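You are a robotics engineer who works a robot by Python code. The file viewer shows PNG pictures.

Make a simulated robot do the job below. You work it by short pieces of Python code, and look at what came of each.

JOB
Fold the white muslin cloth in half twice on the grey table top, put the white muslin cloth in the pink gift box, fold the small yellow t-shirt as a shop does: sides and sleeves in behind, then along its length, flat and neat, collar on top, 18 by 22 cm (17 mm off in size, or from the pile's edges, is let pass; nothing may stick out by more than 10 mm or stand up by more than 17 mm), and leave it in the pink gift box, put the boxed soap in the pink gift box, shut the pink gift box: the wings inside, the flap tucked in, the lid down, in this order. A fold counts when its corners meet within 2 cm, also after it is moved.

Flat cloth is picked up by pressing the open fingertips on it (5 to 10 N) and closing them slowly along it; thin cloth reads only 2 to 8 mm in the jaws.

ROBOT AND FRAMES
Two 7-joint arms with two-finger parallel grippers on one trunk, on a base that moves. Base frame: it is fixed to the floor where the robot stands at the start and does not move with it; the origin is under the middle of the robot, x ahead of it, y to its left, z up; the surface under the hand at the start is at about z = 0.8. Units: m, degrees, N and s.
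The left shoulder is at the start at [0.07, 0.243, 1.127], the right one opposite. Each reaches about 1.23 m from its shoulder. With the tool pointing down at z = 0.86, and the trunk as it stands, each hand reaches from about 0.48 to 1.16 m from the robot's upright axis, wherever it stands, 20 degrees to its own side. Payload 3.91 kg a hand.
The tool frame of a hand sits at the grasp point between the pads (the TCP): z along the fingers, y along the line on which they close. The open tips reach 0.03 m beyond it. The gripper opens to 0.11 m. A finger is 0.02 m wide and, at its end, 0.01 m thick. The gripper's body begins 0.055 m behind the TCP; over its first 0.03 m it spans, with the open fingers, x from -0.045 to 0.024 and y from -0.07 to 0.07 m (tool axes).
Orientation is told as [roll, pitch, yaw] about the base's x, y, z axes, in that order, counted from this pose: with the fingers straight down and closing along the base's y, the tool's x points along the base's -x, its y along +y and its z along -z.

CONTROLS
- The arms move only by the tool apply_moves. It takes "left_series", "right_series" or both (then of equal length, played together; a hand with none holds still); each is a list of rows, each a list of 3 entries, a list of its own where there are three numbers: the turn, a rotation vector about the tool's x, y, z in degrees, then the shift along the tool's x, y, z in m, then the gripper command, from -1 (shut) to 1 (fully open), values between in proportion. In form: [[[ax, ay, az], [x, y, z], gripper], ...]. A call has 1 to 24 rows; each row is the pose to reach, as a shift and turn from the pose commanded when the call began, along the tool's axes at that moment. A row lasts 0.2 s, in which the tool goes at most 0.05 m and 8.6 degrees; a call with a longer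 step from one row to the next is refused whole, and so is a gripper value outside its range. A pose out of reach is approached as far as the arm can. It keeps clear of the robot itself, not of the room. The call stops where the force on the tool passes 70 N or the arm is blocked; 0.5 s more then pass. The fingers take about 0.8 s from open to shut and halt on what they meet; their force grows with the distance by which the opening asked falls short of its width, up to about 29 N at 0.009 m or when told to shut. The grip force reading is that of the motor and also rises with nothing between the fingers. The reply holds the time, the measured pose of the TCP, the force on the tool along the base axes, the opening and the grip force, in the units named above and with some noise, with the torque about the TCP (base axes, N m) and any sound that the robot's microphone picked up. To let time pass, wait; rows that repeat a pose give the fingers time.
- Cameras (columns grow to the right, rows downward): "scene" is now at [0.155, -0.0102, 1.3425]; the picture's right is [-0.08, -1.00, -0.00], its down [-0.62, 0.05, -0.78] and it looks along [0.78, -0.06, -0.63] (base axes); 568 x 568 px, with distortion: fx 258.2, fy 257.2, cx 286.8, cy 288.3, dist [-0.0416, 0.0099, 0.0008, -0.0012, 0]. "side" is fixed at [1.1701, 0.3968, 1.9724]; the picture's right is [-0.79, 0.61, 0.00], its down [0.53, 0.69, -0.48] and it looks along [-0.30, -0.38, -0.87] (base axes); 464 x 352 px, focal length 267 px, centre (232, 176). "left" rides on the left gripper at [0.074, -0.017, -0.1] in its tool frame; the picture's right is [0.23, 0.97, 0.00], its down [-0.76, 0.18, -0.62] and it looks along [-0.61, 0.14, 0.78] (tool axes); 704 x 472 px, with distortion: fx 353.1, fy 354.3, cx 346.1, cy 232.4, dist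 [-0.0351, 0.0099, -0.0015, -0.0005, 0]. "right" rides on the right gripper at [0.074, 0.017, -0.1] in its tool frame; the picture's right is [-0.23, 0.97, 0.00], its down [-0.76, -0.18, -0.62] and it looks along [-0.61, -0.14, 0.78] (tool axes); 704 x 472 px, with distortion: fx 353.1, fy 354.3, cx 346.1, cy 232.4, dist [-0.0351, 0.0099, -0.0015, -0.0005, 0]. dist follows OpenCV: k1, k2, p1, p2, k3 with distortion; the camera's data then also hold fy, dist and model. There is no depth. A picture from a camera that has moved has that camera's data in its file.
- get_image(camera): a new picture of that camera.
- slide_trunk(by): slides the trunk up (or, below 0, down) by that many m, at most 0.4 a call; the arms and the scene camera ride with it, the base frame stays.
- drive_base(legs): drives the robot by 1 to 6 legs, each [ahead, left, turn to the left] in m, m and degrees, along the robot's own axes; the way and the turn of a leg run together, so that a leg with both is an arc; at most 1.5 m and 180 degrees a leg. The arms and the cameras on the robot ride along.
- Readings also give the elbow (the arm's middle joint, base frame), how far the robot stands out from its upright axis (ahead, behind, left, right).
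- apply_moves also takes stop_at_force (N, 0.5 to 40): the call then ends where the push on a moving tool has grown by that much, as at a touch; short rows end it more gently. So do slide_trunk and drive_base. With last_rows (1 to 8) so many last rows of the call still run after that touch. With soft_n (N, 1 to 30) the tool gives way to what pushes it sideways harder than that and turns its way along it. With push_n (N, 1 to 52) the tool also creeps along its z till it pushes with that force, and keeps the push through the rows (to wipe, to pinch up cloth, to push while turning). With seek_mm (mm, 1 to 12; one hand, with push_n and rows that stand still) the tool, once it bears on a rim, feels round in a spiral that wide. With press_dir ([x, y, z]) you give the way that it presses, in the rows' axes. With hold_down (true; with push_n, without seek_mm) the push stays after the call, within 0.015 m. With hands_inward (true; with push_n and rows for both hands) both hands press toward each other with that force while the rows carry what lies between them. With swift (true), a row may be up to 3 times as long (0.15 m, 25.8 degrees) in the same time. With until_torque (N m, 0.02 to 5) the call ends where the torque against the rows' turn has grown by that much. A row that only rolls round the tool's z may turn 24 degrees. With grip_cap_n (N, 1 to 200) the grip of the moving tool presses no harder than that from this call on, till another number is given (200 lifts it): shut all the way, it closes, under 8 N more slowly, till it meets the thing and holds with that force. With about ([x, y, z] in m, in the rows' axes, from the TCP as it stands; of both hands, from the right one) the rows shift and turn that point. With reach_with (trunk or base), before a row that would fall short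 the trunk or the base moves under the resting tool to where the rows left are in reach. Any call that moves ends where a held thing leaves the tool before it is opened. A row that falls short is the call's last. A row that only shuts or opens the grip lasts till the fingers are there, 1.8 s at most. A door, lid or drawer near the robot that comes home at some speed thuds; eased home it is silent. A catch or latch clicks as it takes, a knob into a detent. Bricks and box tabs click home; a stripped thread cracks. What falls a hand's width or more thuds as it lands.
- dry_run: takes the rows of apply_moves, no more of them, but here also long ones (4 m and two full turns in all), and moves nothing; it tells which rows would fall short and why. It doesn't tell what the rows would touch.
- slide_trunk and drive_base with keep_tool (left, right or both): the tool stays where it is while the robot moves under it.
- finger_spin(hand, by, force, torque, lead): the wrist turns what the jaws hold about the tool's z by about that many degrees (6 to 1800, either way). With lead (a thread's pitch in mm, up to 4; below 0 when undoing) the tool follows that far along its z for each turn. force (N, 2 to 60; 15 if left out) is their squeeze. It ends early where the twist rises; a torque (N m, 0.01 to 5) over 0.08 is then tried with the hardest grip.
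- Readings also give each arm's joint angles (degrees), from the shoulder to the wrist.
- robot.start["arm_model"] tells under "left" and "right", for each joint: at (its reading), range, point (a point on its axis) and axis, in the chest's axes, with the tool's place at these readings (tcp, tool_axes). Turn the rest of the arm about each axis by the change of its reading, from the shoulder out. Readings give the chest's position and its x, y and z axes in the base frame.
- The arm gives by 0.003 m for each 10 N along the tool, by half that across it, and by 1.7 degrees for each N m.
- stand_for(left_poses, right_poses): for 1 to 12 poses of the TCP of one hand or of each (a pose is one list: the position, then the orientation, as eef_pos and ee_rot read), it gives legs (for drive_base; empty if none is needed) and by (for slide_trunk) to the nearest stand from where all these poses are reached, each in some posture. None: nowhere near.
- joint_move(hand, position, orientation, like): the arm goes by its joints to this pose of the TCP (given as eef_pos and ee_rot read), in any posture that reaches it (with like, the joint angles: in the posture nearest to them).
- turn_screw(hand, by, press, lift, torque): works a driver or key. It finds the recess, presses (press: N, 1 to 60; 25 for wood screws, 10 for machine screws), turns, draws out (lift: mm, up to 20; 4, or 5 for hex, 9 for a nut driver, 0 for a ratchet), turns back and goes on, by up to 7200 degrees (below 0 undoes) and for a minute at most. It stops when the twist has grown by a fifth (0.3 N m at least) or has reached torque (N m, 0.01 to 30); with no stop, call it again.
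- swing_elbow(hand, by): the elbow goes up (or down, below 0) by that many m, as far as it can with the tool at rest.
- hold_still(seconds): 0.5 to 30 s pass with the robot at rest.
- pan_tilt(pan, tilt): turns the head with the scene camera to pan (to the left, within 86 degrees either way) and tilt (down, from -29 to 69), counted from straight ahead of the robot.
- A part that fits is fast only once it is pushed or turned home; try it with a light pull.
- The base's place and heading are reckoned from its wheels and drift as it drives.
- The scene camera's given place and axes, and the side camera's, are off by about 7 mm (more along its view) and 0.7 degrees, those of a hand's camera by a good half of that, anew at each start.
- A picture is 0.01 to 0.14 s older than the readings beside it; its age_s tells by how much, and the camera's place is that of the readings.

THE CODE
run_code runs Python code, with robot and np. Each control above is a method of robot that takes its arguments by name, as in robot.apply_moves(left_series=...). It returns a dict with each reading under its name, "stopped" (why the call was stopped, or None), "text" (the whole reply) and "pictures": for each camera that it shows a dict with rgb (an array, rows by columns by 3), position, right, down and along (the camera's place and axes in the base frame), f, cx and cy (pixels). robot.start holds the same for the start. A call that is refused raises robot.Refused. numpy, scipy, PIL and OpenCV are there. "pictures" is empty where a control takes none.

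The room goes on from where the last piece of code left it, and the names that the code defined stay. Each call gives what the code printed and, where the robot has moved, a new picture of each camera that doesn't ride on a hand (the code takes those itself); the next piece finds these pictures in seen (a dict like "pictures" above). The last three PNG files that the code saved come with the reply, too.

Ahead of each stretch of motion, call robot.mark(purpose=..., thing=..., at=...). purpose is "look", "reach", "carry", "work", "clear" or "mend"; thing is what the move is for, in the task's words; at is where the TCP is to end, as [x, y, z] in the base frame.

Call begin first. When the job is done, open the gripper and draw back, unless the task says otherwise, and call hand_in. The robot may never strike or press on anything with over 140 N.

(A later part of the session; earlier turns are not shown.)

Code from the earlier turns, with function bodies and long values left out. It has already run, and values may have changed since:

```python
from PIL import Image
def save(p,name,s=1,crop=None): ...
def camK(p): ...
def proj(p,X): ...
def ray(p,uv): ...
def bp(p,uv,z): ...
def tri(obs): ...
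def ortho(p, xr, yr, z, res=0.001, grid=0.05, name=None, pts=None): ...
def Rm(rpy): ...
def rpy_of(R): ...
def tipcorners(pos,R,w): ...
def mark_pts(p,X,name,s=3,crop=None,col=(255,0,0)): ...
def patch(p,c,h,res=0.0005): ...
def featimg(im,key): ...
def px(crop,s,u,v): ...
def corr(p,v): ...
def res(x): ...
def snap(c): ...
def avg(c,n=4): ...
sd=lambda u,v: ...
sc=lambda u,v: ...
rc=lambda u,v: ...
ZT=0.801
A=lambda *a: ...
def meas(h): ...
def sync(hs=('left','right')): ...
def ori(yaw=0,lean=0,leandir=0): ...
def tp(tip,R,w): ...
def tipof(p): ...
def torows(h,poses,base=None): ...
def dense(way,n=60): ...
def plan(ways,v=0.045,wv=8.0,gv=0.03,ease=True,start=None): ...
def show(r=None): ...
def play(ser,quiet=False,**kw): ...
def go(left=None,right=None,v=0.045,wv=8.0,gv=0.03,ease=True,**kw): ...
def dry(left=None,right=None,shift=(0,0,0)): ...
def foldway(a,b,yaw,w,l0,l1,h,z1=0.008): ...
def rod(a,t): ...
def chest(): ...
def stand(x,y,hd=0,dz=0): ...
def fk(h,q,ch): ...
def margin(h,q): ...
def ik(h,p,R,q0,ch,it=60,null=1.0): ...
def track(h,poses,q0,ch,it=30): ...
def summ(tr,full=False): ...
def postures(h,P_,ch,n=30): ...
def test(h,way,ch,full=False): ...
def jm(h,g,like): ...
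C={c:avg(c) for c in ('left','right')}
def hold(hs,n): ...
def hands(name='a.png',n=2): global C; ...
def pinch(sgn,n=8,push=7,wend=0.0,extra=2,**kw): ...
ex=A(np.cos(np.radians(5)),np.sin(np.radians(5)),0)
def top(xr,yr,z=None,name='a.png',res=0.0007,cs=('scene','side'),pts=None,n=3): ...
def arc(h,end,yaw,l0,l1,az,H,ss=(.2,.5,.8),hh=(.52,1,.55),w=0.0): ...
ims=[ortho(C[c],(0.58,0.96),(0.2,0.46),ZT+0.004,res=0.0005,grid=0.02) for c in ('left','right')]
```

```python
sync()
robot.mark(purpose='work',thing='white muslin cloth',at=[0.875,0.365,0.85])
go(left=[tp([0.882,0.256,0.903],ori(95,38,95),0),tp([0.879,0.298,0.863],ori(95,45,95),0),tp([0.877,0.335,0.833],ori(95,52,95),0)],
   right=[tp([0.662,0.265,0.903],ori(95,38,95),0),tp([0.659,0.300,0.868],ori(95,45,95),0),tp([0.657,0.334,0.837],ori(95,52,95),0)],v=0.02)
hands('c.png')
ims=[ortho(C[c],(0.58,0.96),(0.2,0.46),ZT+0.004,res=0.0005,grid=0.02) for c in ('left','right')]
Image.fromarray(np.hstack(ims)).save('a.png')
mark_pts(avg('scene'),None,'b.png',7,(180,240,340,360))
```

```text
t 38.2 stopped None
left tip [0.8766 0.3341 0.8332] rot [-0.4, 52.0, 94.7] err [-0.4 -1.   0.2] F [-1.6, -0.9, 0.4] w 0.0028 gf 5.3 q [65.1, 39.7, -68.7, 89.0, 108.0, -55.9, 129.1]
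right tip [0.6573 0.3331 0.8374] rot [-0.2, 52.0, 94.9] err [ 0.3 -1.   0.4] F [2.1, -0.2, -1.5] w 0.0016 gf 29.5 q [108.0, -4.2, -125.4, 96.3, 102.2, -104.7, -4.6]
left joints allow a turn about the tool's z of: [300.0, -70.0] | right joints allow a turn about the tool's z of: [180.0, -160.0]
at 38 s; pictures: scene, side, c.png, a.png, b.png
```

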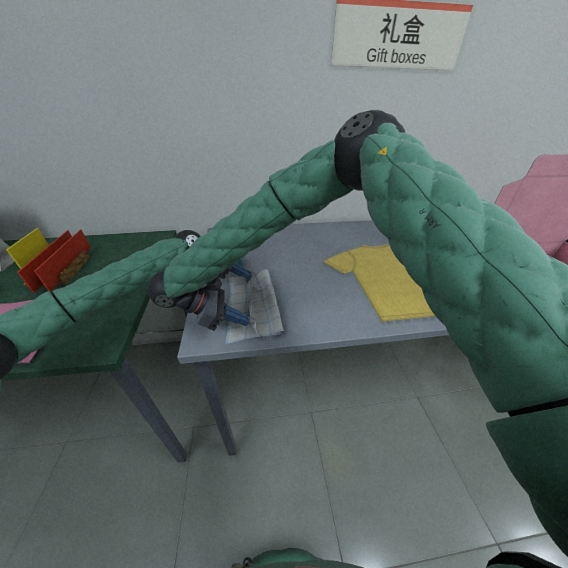

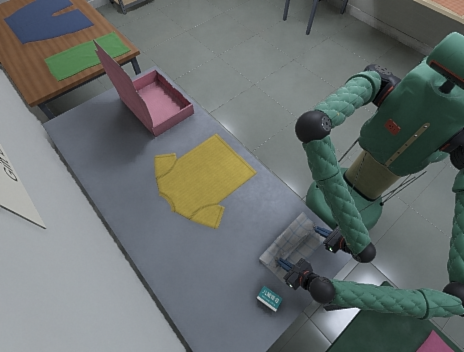

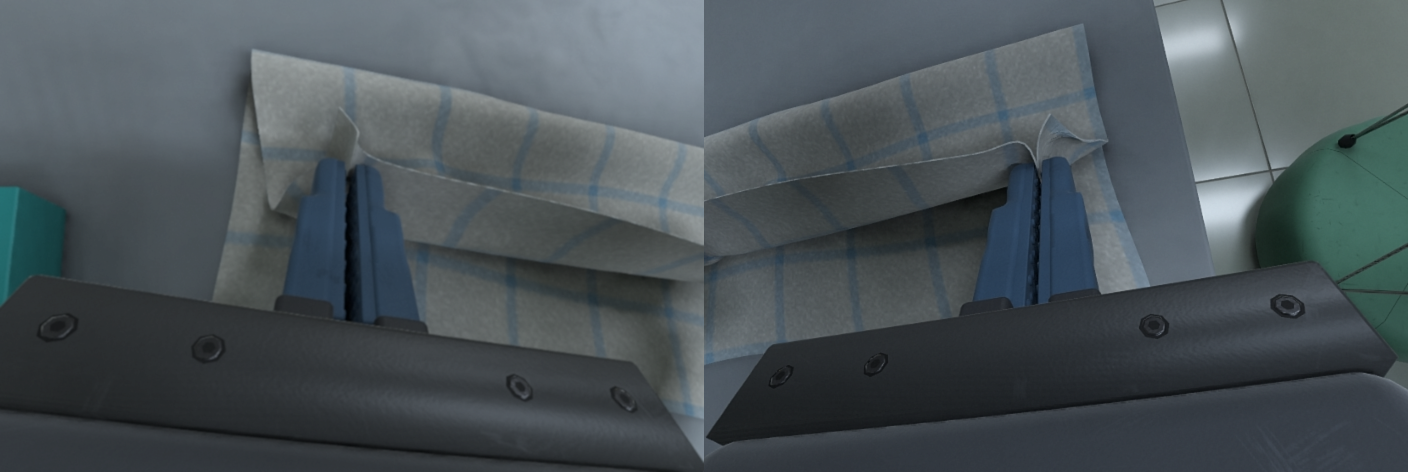

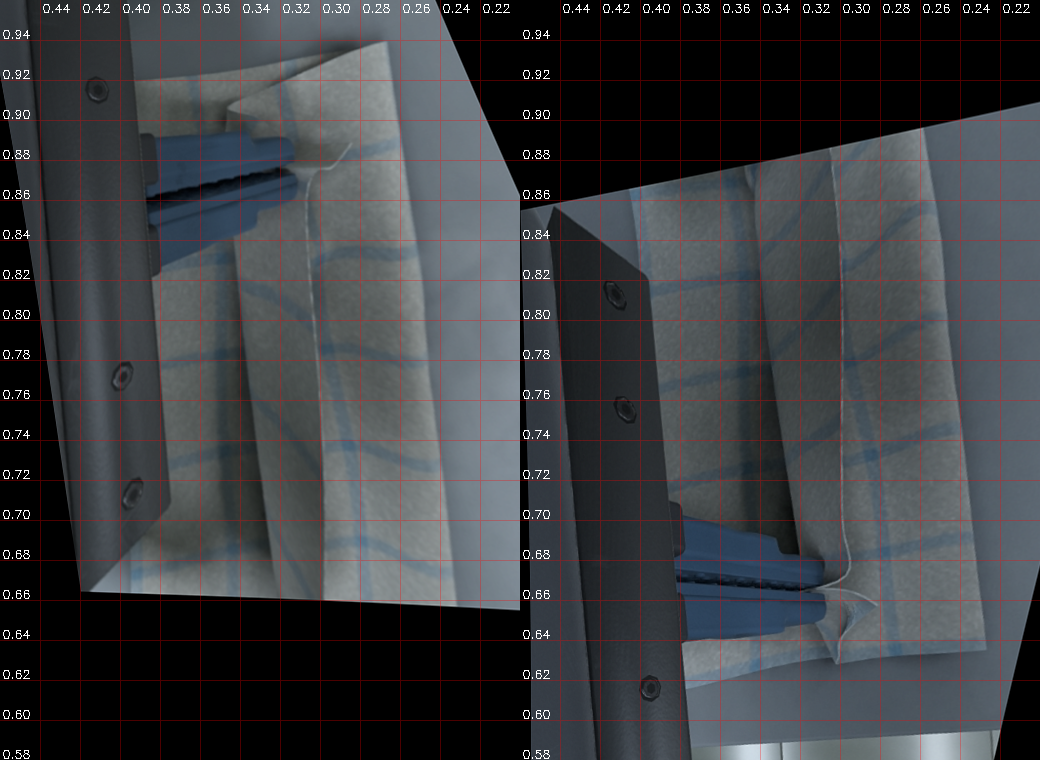

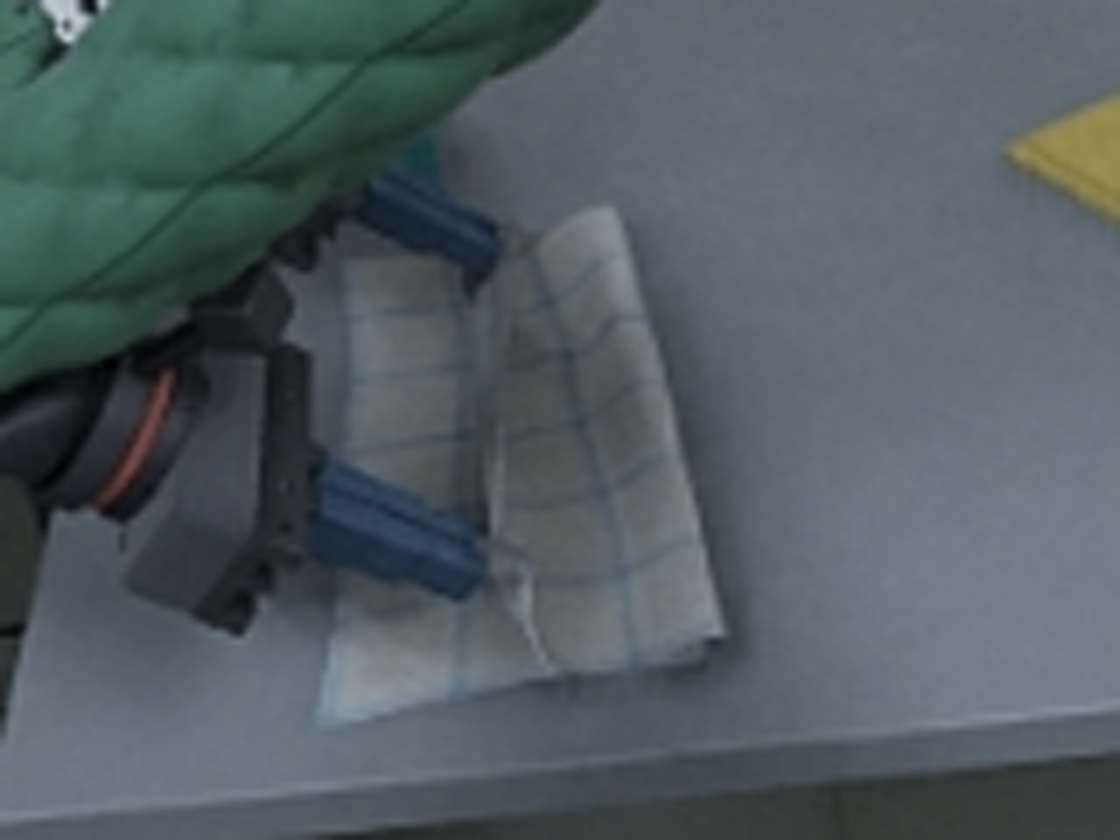

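```python
Re=ori(95,58,95)
go(left=[tp([0.876,0.376,0.8135],Re,0)],right=[tp([0.657,0.364,0.8135],Re,0)],v=0.015)
hands('b.png')
robot.mark(purpose='clear',thing='white muslin cloth',at=[0.89,0.43,0.87])
go(left=[tp(A(0.876,0.378,0.8135)+ex*0.016,Re,0.035)],right=[tp(A(0.657,0.366,0.8135)-ex*0.016,Re,0.035)],v=0.006,gv=0.012)
hands('c.png')
```

```text
t 40.2 stopped None
left tip [0.8758 0.3754 0.8142] rot [-0.1, 58.1, 95.0] err [-0.3 -0.5  0.7] F [-0.5, -0.7, 1.8] w 0.0028 gf 5.5 q [60.2, 42.3, -64.9, 87.5, 115.0, -54.9, 120.0]
right tip [0.6565 0.3651 0.8132] rot [0.4, 58.0, 95.4] err [-0.5  1.1 -0.3] F [1.6, -0.2, -0.9] w 0.0016 gf 29.3 q [104.9, -10.0, -127.4, 90.1, 102.7, -109.0, -5.1]
left joints allow a turn about the tool's z of: [290.0, -80.0] | right joints allow a turn about the tool's z of: [160.0, -160.0]
t 41.3 stopped None
left tip [0.8923 0.3796 0.8136] rot [-0.2, 57.9, 94.8] err [0.4 0.2 0.1] F [0.7, -0.2, -0.8] w 0.0352 gf 0.1 q [60.7, 41.1, -64.5, 84.7, 115.4, -56.4, 118.6]
right tip [0.6412 0.365  0.8129] rot [0.2, 58.1, 95.4] err [ 0.1  0.4 -0.6] F [0.1, -0.1, -1.1] w 0.0352 gf 0.1 q [105.3, -10.3, -127.4, 92.0, 103.5, -108.7, -3.3]
left joints allow a turn about the tool's z of: [290.0, -80.0] | right joints allow a turn about the tool's z of: [150.0, -160.0]
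at 41 s; pictures: scene, side, b.png, c.png
```

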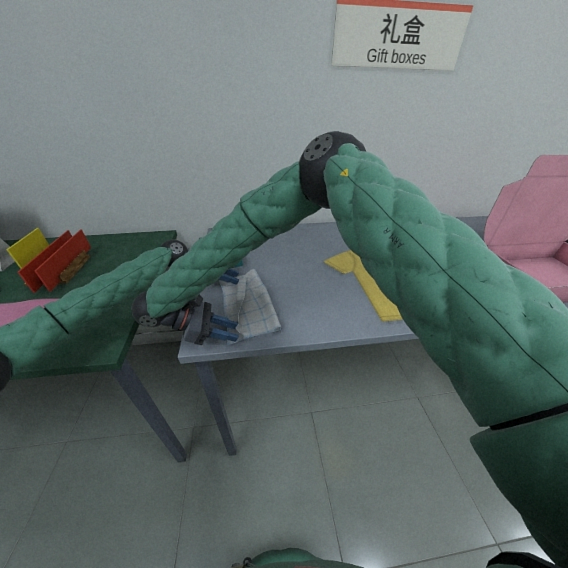

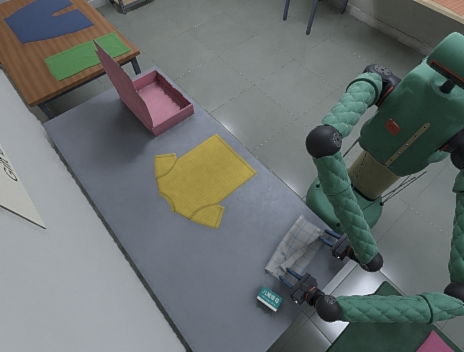

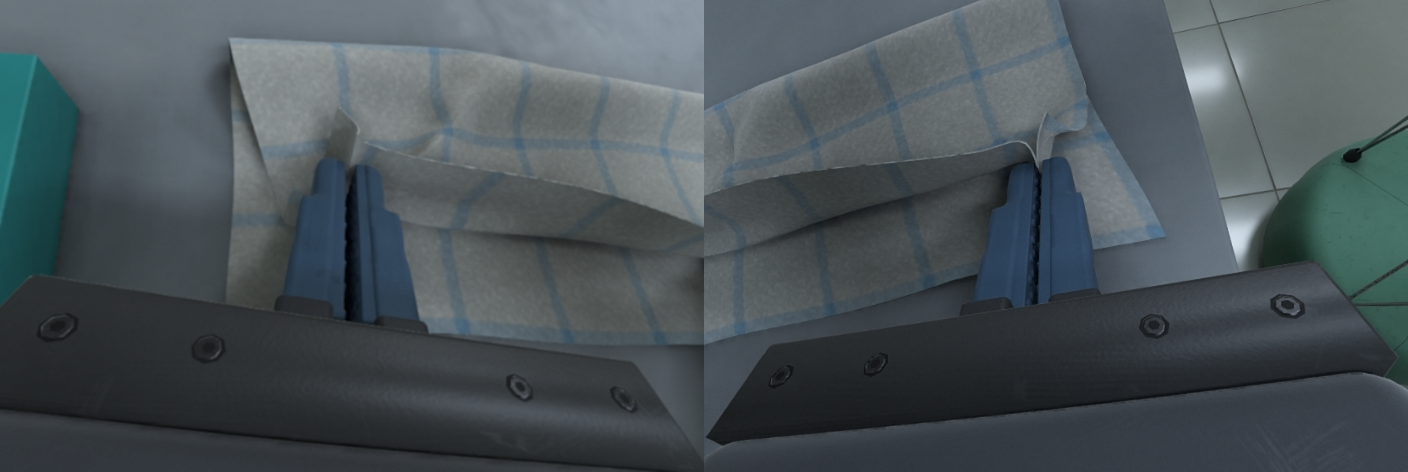

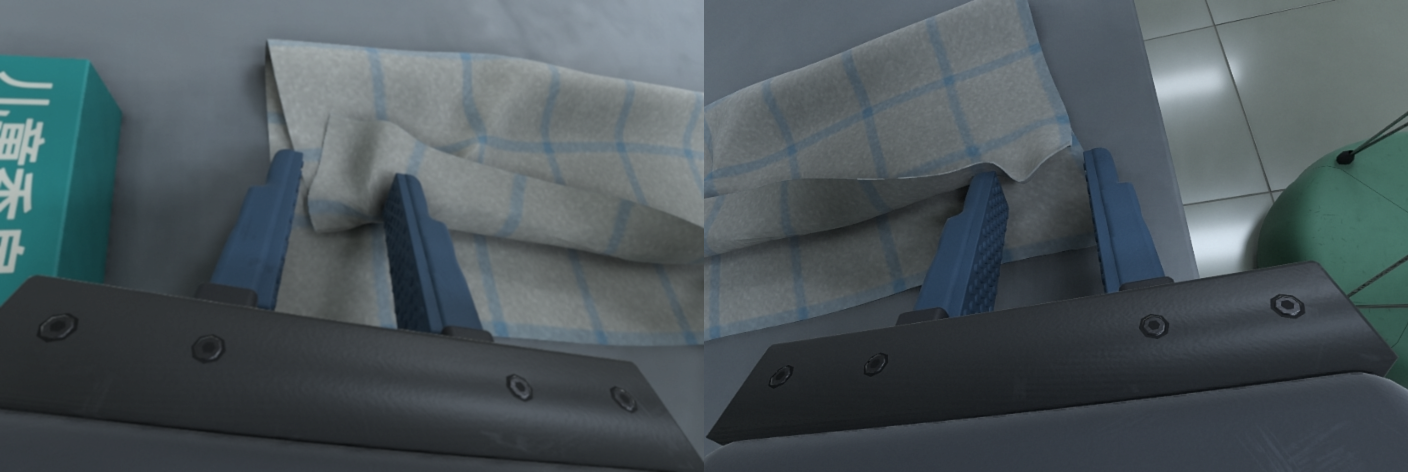

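```python
go(left=[tp([0.886,0.405,0.825],Re,0.035),tp([0.88,0.44,0.89],ori(95,40,95),0.035)],right=[tp([0.640,0.395,0.822],ori(95,55,95),0.035),tp([0.64,0.42,0.89],ori(95,35,95),0.035)],v=0.03)
hands('c.png')
top((0.55,1.0),(0.18,0.5),cs=('scene','side','left','right'),res=0.0008)
mark_pts(C['scene'],None,'b.png',7,(180,240,340,360))
```

```text
t 43.0 stopped None
left tip [0.8794 0.4403 0.89  ] rot [-0.5, 40.2, 95.0] err [-0.8  0.4 -0.1] F [0.9, -0.5, -0.8] w 0.0352 gf 0.0 q [72.3, 45.9, -70.0, 90.0, 105.6, -67.7, 132.1]
right tip [0.6396 0.4208 0.8894] rot [0.1, 34.8, 95.1] err [-0.4  0.8 -0.6] F [0.0, -0.1, -0.8] w 0.0352 gf 0.0 q [109.1, -2.9, -114.7, 95.9, 105.2, -98.3, -4.1]
left joints allow a turn about the tool's z of: [300.0, -40.0] | right joints allow a turn about the tool's z of: [180.0, -160.0]
at 43 s; pictures: scene, side, c.png, a.png, b.png
```

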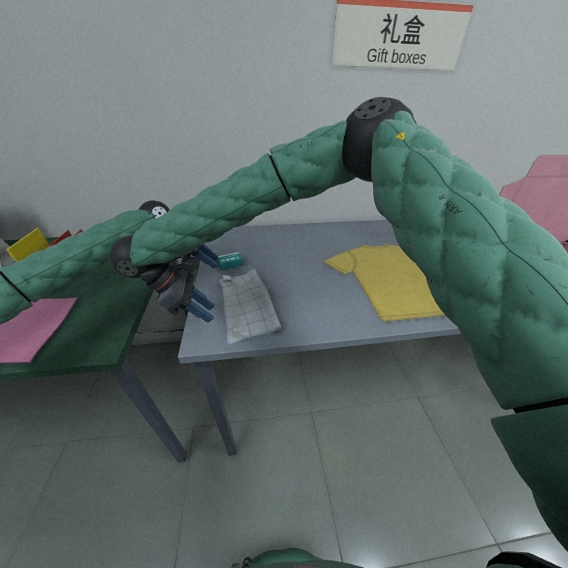

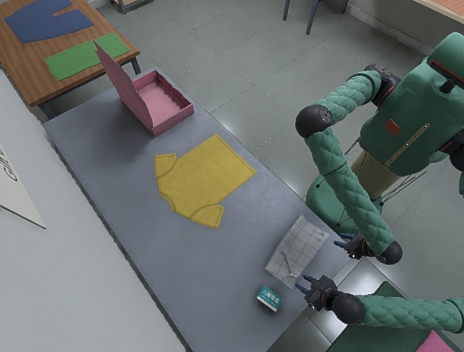

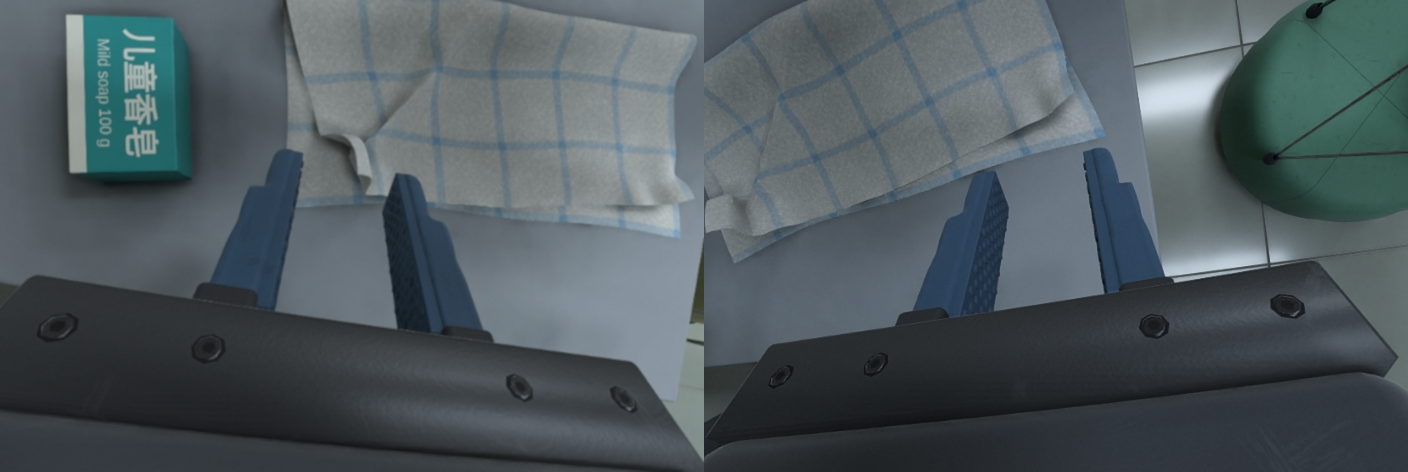

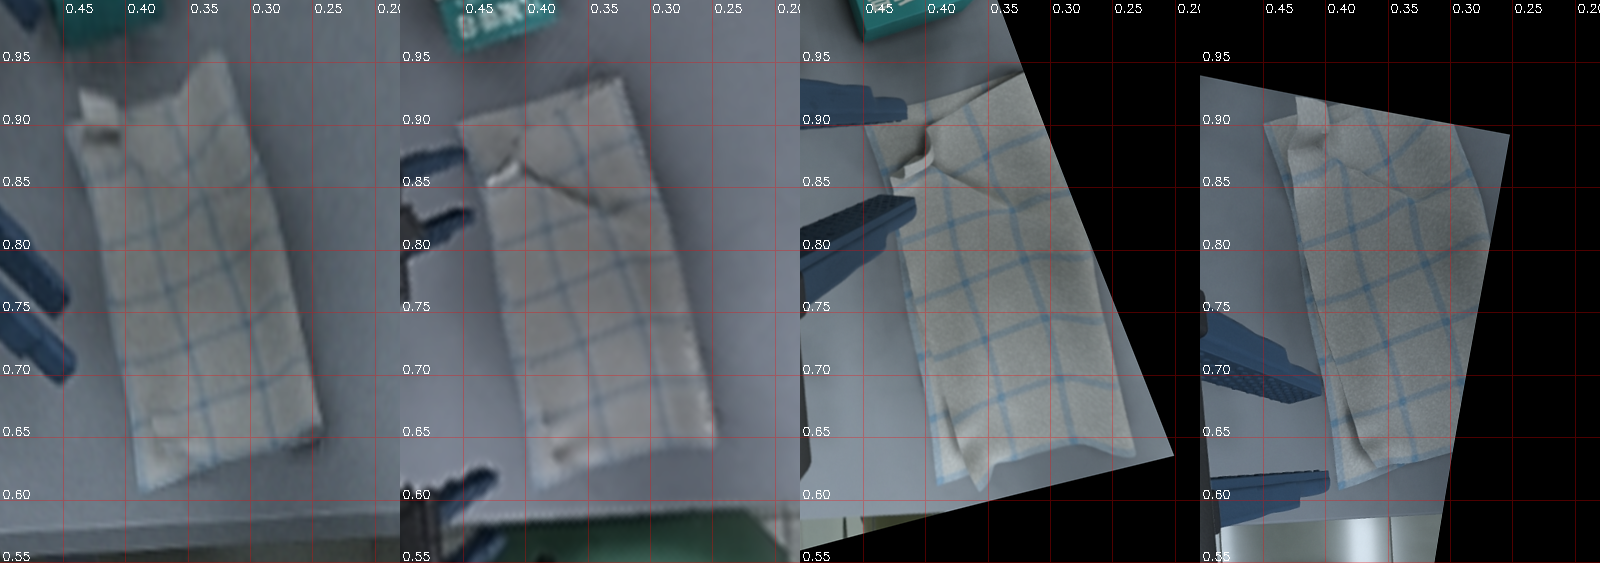

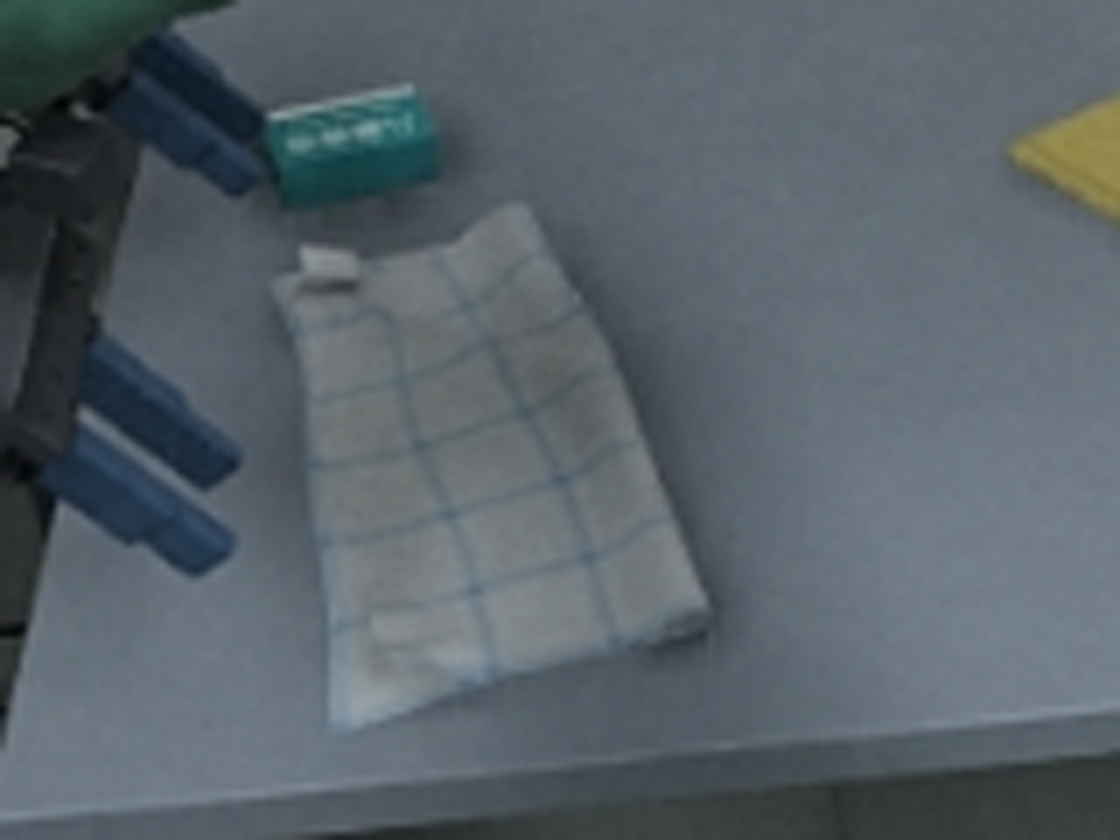

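```python
a=mark_pts(C['left'],None,None,5,(270,40,460,230));b=mark_pts(C['right'],None,None,5,(0,90,130,280))
Image.fromarray(np.hstack([a,b])).save('a.png')
a=mark_pts(C['left'],None,None,5,(580,100,704,250));b=mark_pts(C['right'],None,None,5,(270,30,420,180))
Image.fromarray(np.hstack([a,b])).save('b.png')
a=mark_pts(C['scene'],None,None,16,(210,260,270,300));b=mark_pts(C['side'],None,None,16,(260,245,310,285))
Image.fromarray(np.hstack([a,b])).save('c.png')
```

```text
at 43 s; pictures: a.png, b.png, c.png
```

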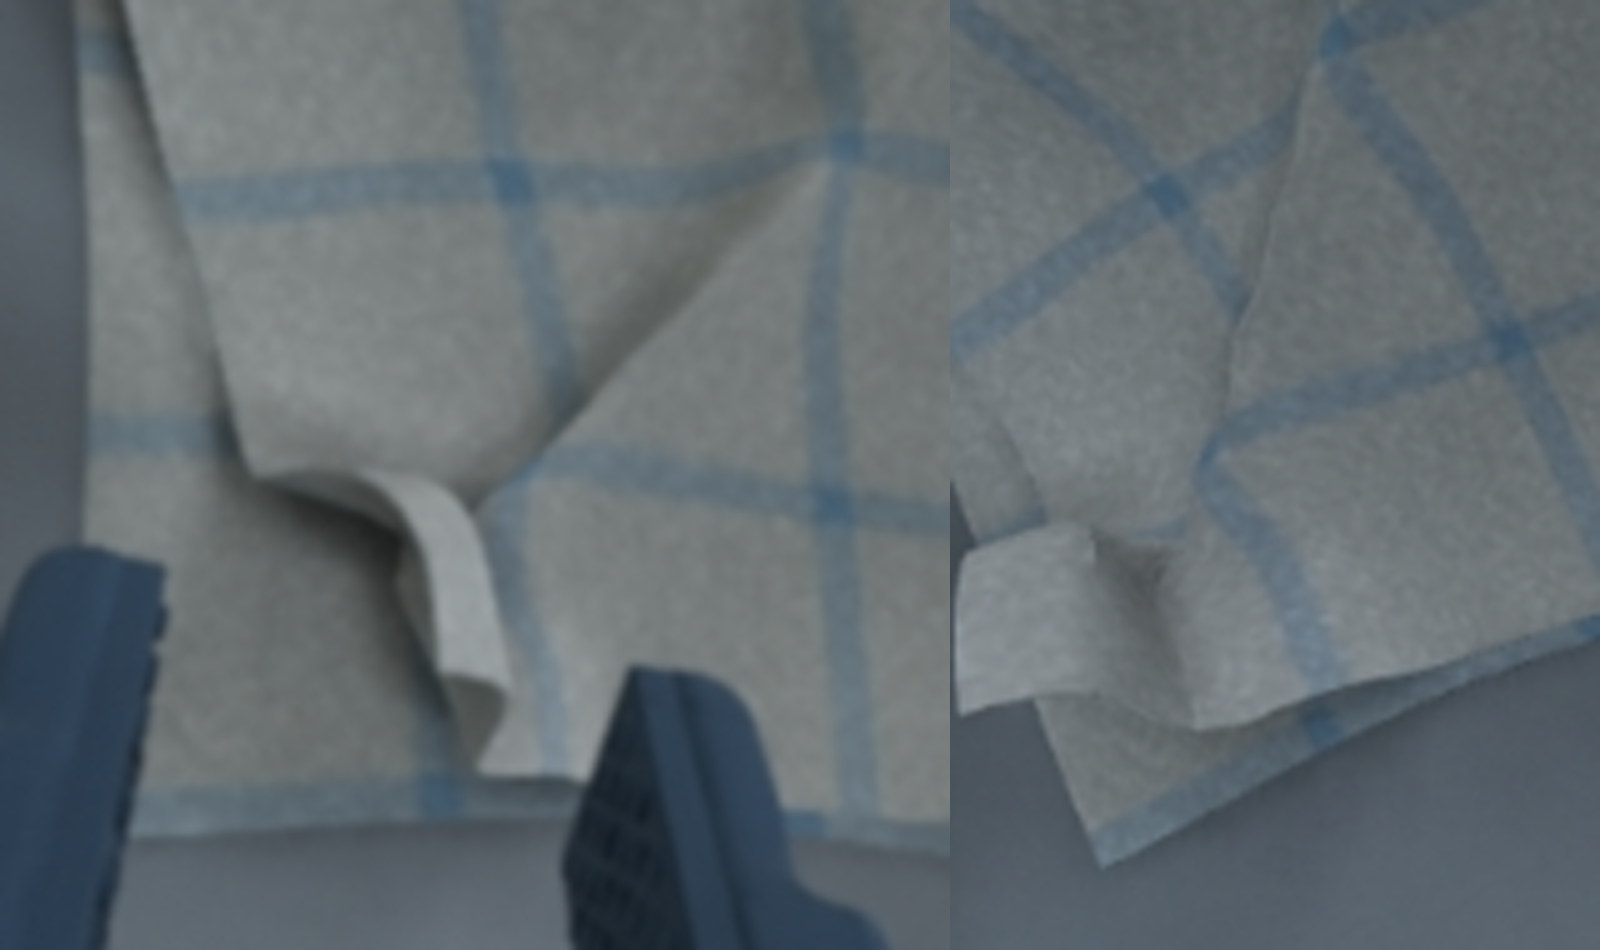

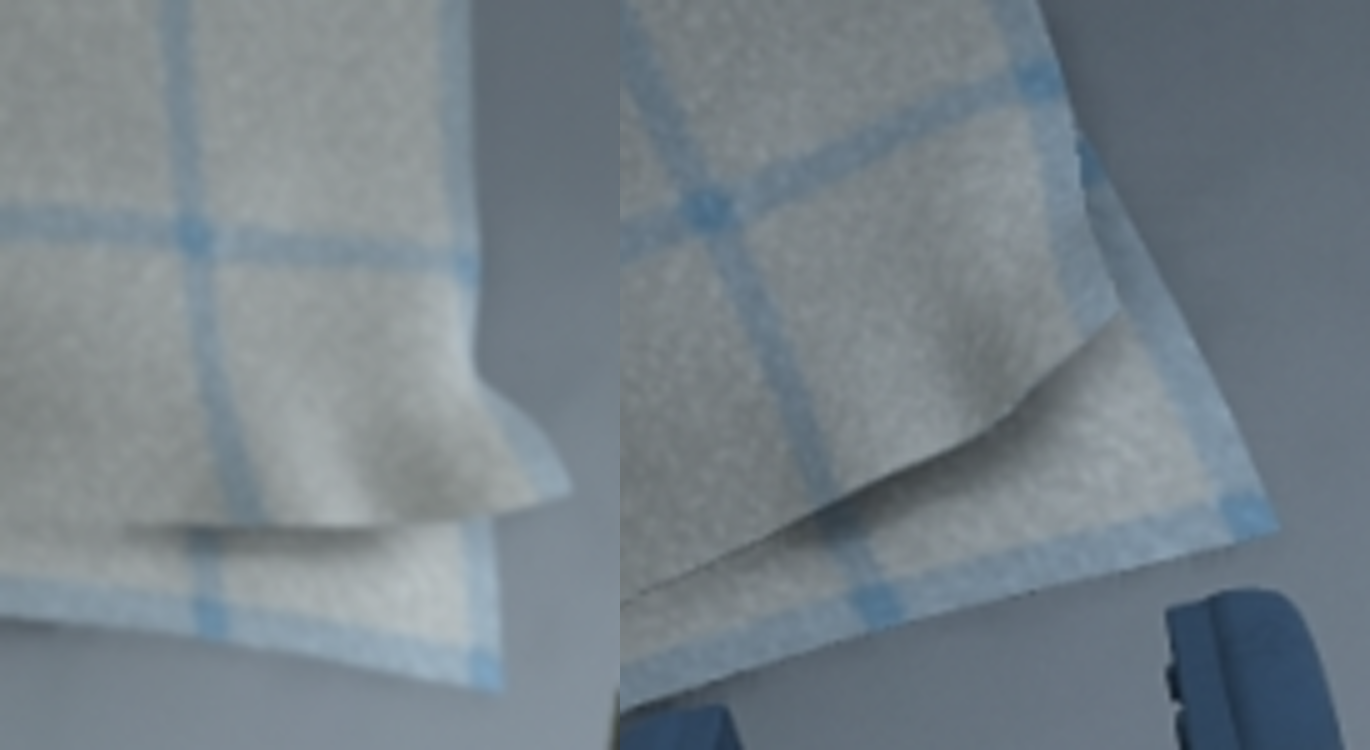

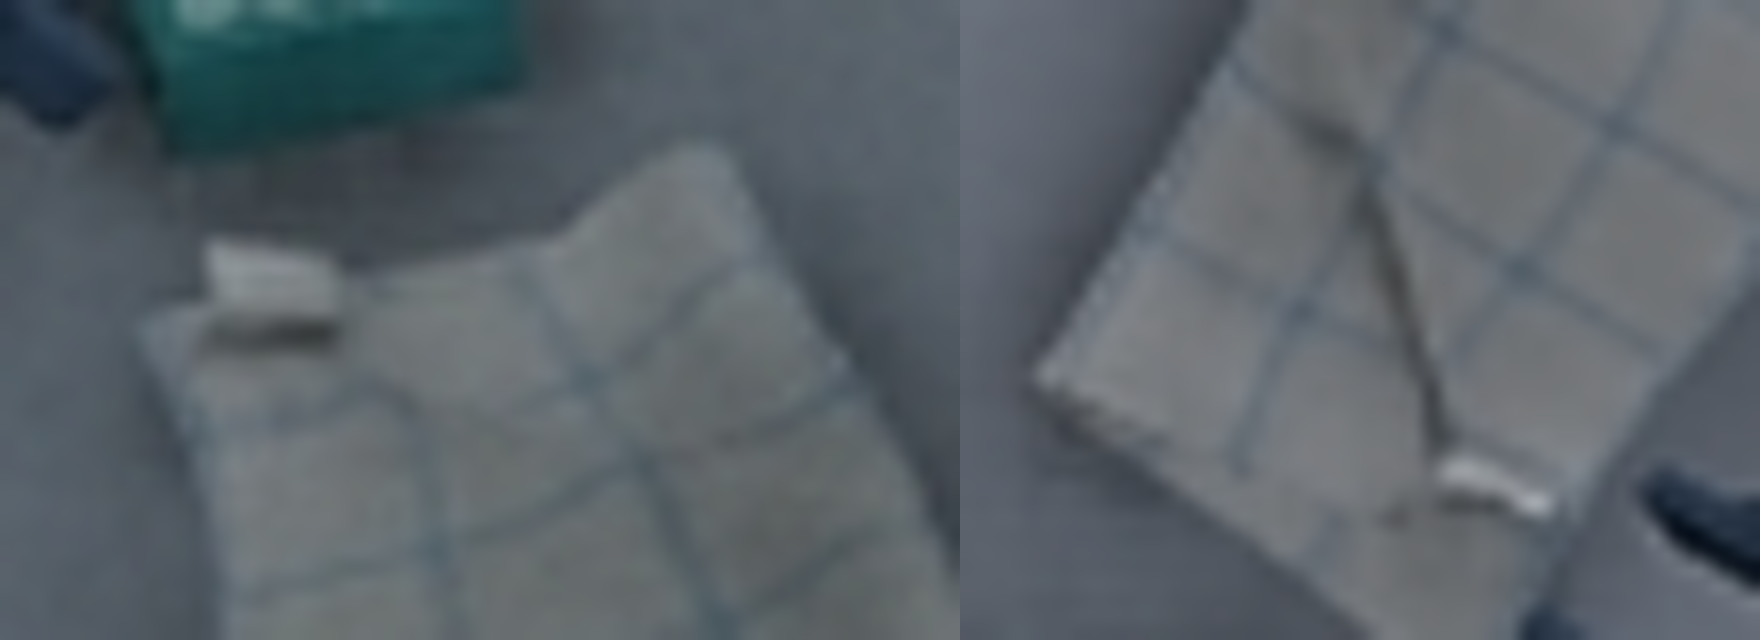

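```python
L1=lambda u,v:(C['left'],px((270,40),5,u,v));R1=lambda u,v:(C['right'],px((0,90),5,u-950,v))
L2=lambda u,v:(C['left'],px((580,100),5,u,v));R2=lambda u,v:(C['right'],px((270,30),5,u-620,v))
for n,o in {'far top corner':[L1(440,672),R1(960,712)],'tab base':[L1(480,772),R1(1197,728)],'pleat apex':[L1(845,148),R1(1333,45)],'pleat end':[L1(520,465),R1(1212,465)],
 'near top':[L2(572,492),R2(1118,313)],'near bot':[L2(503,692),R2(1280,528)],'near top line':[L2(245,525),R2(825,503)],'near grid':[L2(195,238),R2(712,210)]}.items(): print(n,*tri(o))
print('far bot',bp(C['right'],R1(1103,866)[1],ZT+.001))
```

```text
far top corner [0.87166085 0.42562614 0.84240782] [0.0004, 0.0004]
tab base [0.86107254 0.4306881  0.81987807] [0.0005, 0.0005]
pleat apex [0.83374214 0.3352478  0.80954442] [0.0003, 0.0003]
pleat end [0.86461569 0.39072199 0.80887054] [0.0011, 0.0011]
near top [0.6258756  0.3642184  0.81815772] [0.0002, 0.0002]
near bot [0.60799644 0.38906804 0.80006852] [0.0005, 0.0005]
near top line [0.66667233 0.37967148 0.80651418] [0.0004, 0.0004]
near grid [0.67932811 0.33746807 0.80002156] [0.0003, 0.0003]
far bot [0.90211465 0.44986197 0.802     ]
at 43 s; pictures: none, as the robot has not moved
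```

```python
def azv(a): return A(np.cos(np.radians(a)),np.sin(np.radians(a)),0)
Rn=ori(55,62,145);wn=0.022
# lower pad's tip edge position -> tip centre
def from_lower(edge,R,w):
    y=R[:,1] if R[2,1]<0 else -R[:,1]
    return np.array(edge,float)-y*w/2
cn=A(0.6259,0.3642,0)
pre=from_lower(cn+azv(145)*0.014+A(0,0,0.8125),Rn,wn)
Rf=ori(100,0,0)
wl=[tp([0.868,0.425,0.875],ori(98,10,95),0.035),tp([0.865,0.422,0.850],Rf,0.035)]
wr=[tp([0.60,0.395,0.86],ori(70,50,125),0.026),tp(pre+A(0,0,0.006),Rn,wn)]
print(dry(wl,wr))
robot.mark(purpose='mend',thing='white muslin cloth',at=list(map(float,wr[-1][0])))
go(left=wl,right=wr,v=0.03)
hands('a.png')
mark_pts(avg('scene'),None,'b.png',7,(160,240,320,380))
```

```text
every row is in reach
t 45.5 stopped None
left tip [0.865  0.4223 0.8502] rot [0.0, 0.1, 100.2] err [0.  0.4 0.2] F [0.0, -0.1, -0.1] w 0.0352 gf 0.1 q [84.7, 35.9, -87.1, 89.7, 85.1, -89.4, 153.8]
right tip [0.6182 0.3694 0.828 ] rot [-61.9, 0.1, 55.0] err [-0.5  0.1 -0.2] F [-1.1, 0.0, -1.5] w 0.022 gf 0.0 q [112.8, -11.2, -129.6, 115.5, 69.6, -99.7, 71.3]
left joints allow a turn about the tool's z of: [320.0, -20.0] | right joints allow a turn about the tool's z of: [110.0, -110.0]
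at 45 s; pictures: scene, side, a.png, b.png
```

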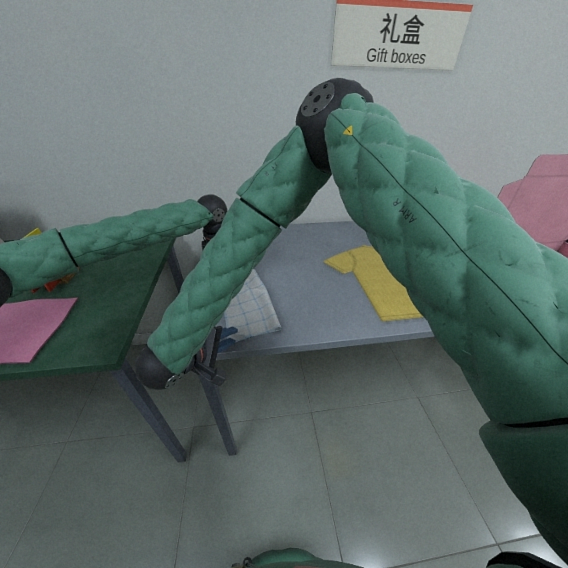

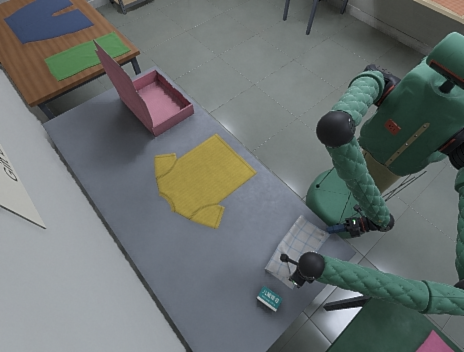

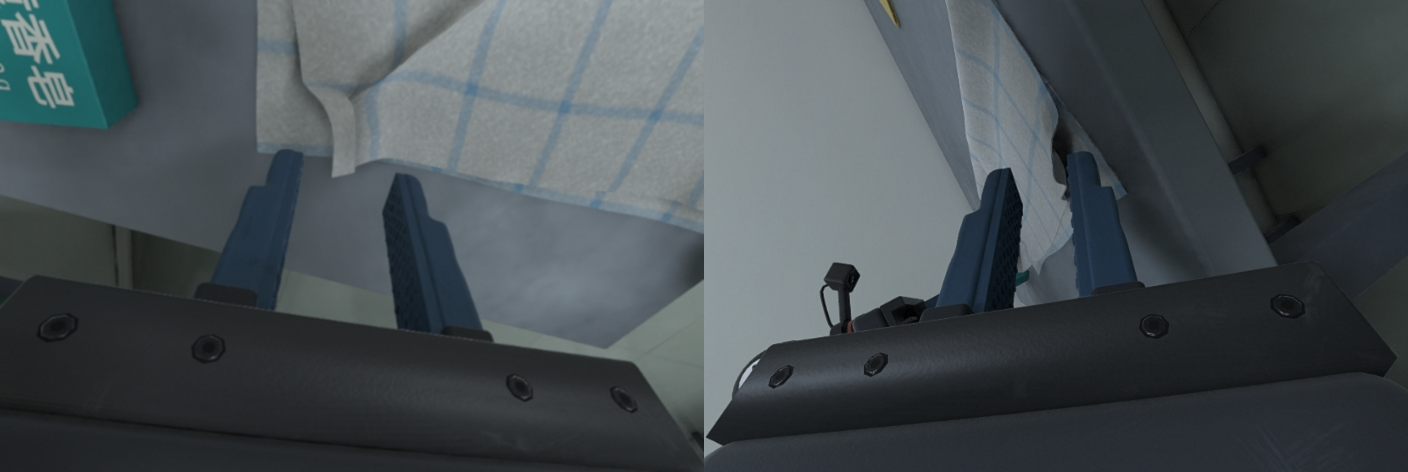

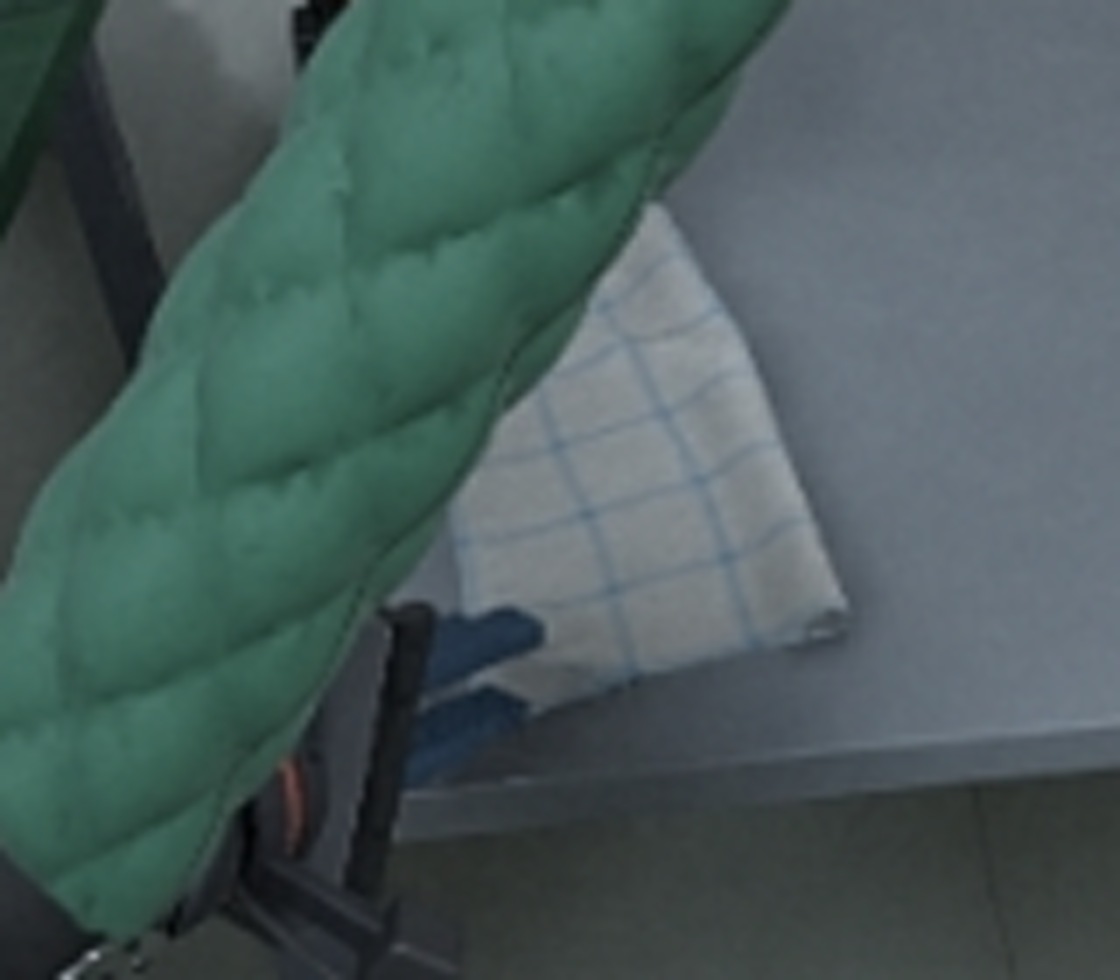

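```python
inn=from_lower(cn-azv(145)*0.012+A(0,0,0.8125),Rn,wn)
go(left=[tp([0.865,0.422,0.840],Rf,0.035),tp([0.865,0.421,0.827],Rf,0.035)],right=[tp(pre-azv(145)*0.003,Rn,wn),tp(inn,Rn,wn)],v=0.01)
for c in ('left','right'): C[c]=avg(c,2)
Image.fromarray(np.hstack([mark_pts(C['left'],None,None,3,(230,60,470,300)),mark_pts(C['right'],None,None,3,(230,60,470,300))])).save('a.png')
```

```text
t 46.9 stopped None
left tip [0.8645 0.4209 0.8274] rot [0.0, 0.2, 100.2] err [-0.5  0.   0.4] F [0.3, -0.2, 0.2] w 0.0352 gf 0.1 q [83.4, 35.7, -88.0, 89.3, 84.1, -87.7, 153.8]
right tip [0.6396 0.3552 0.8217] rot [-61.9, 0.2, 55.0] err [-0.3  0.9 -0.5] F [-0.8, -0.1, -1.4] w 0.022 gf 0.1 q [112.3, -9.8, -131.4, 114.6, 67.6, -98.1, 70.0]
left joints allow a turn about the tool's z of: [320.0, -20.0] | right joints allow a turn about the tool's z of: [110.0, -110.0]
at 47 s; pictures: scene, side, a.png
```

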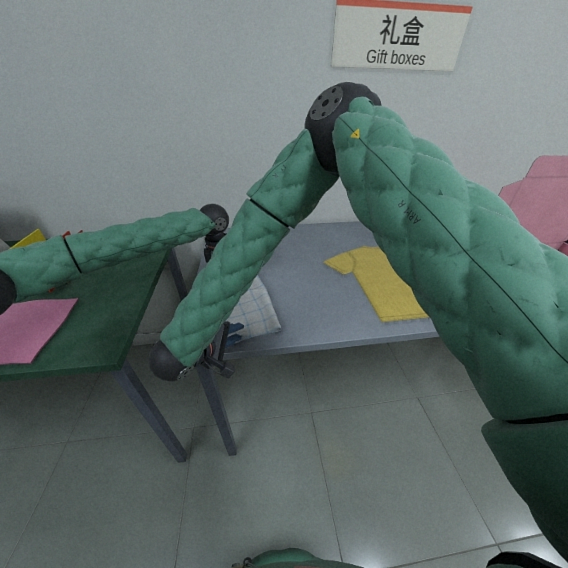

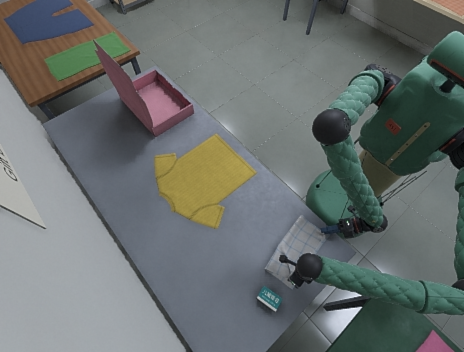

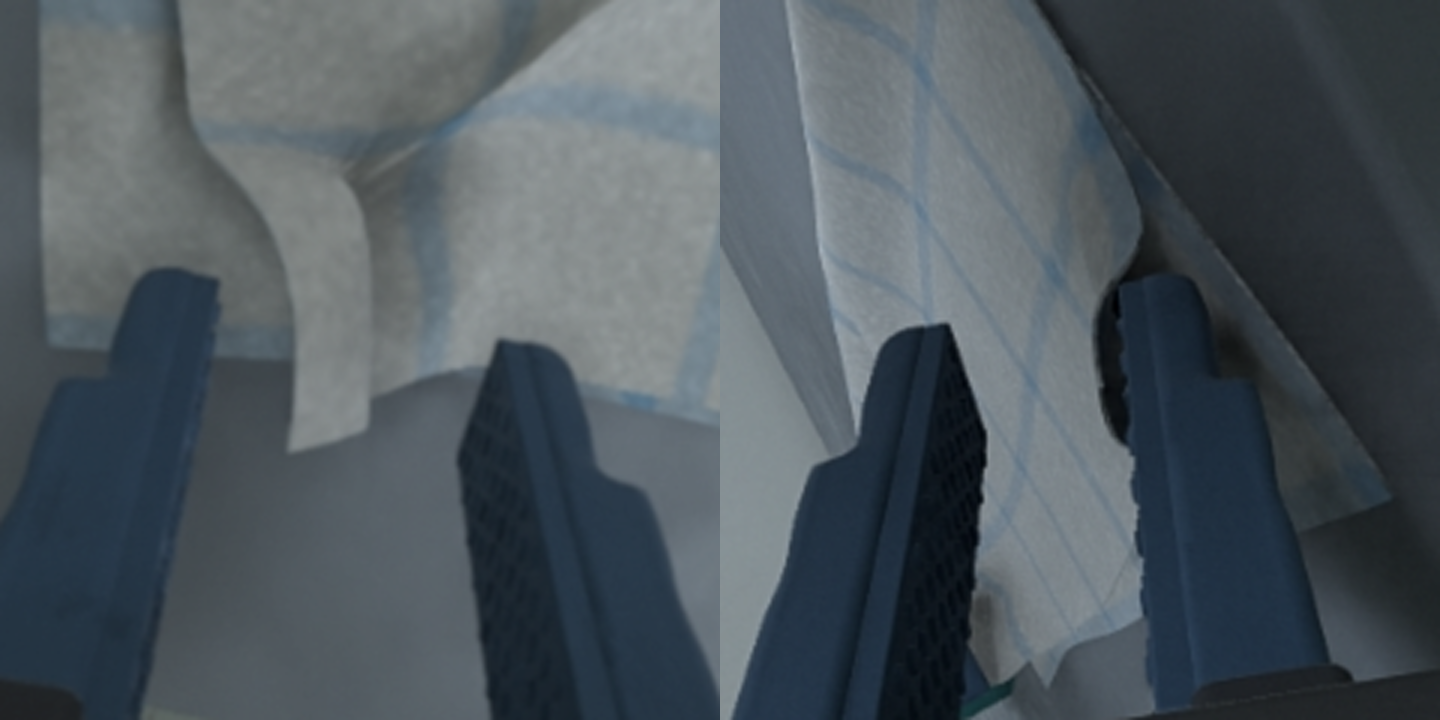

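```python
e0=cn-azv(145)*0.012+A(0,0,0.8130)
go(left=[tp([0.865,0.421,0.827],Rf,0.0)]*2,right=[tp(from_lower(e0,Rn,0.002),Rn,0.0)]*2,gv=0.01,ease=False)
Rf2=ori(102,25,12)
go(left=[tp([0.873,0.431,0.825],ori(101,12,12),0),tp([0.882,0.439,0.816],Rf2,0)],right=[tp([0.627,0.369,0.817],Rn,0),tp([0.619,0.380,0.815],Rn,0)],v=0.01,wv=5)
hands('a.png')
top((0.55,1.0),(0.18,0.5),cs=('scene','side','left'),res=0.0007,name='b.png')
```

```text
t 48.5 stopped stopped in row 4 (right hand): the held thing left the tool; the commanded pose is now the measured one
left tip [0.8653 0.4203 0.8275] rot [-0.1, 0.0, 100.2] err [0. 0. 0.] F [0.0, -0.4, -0.1] w 0.0016 gf 29.1 q [83.4, 35.6, -88.0, 89.2, 83.9, -87.9, 153.8]
right tip [0.6353 0.3573 0.8134] rot [-61.9, 0.0, 55.1] err [0. 0. 0.] F [-0.8, -0.2, -1.5] w 0.0016 gf 29.6 q [111.4, -10.3, -131.7, 114.5, 67.2, -98.4, 70.9]
left joints allow a turn about the tool's z of: [320.0, -20.0] | right joints allow a turn about the tool's z of: [110.0, -110.0] | stopped in row 4 (right hand): the held thing left the tool; the commanded pose is now the measured one
t 50.2 stopped None
left tip [0.8817 0.4389 0.8154] rot [25.0, 0.2, 102.0] err [-0.3 -0.  -0.6] F [-0.1, -0.3, 0.4] w 0.0016 gf 29.5 q [80.7, 29.3, -84.9, 69.1, 101.6, -102.4, 143.2]
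right tip [0.6197 0.3796 0.8148] rot [-61.9, -0.1, 55.1] err [ 0.7 -0.5 -0.2] F [0.4, -0.1, -1.6] w 0.0016 gf 28.9 q [110.9, -12.2, -129.9, 113.7, 68.8, -100.1, 71.4]
left joints allow a turn about the tool's z of: [310.0, -30.0] | right joints allow a turn about the tool's z of: [110.0, -90.0]
at 50 s; pictures: scene, side, a.png, b.png
```

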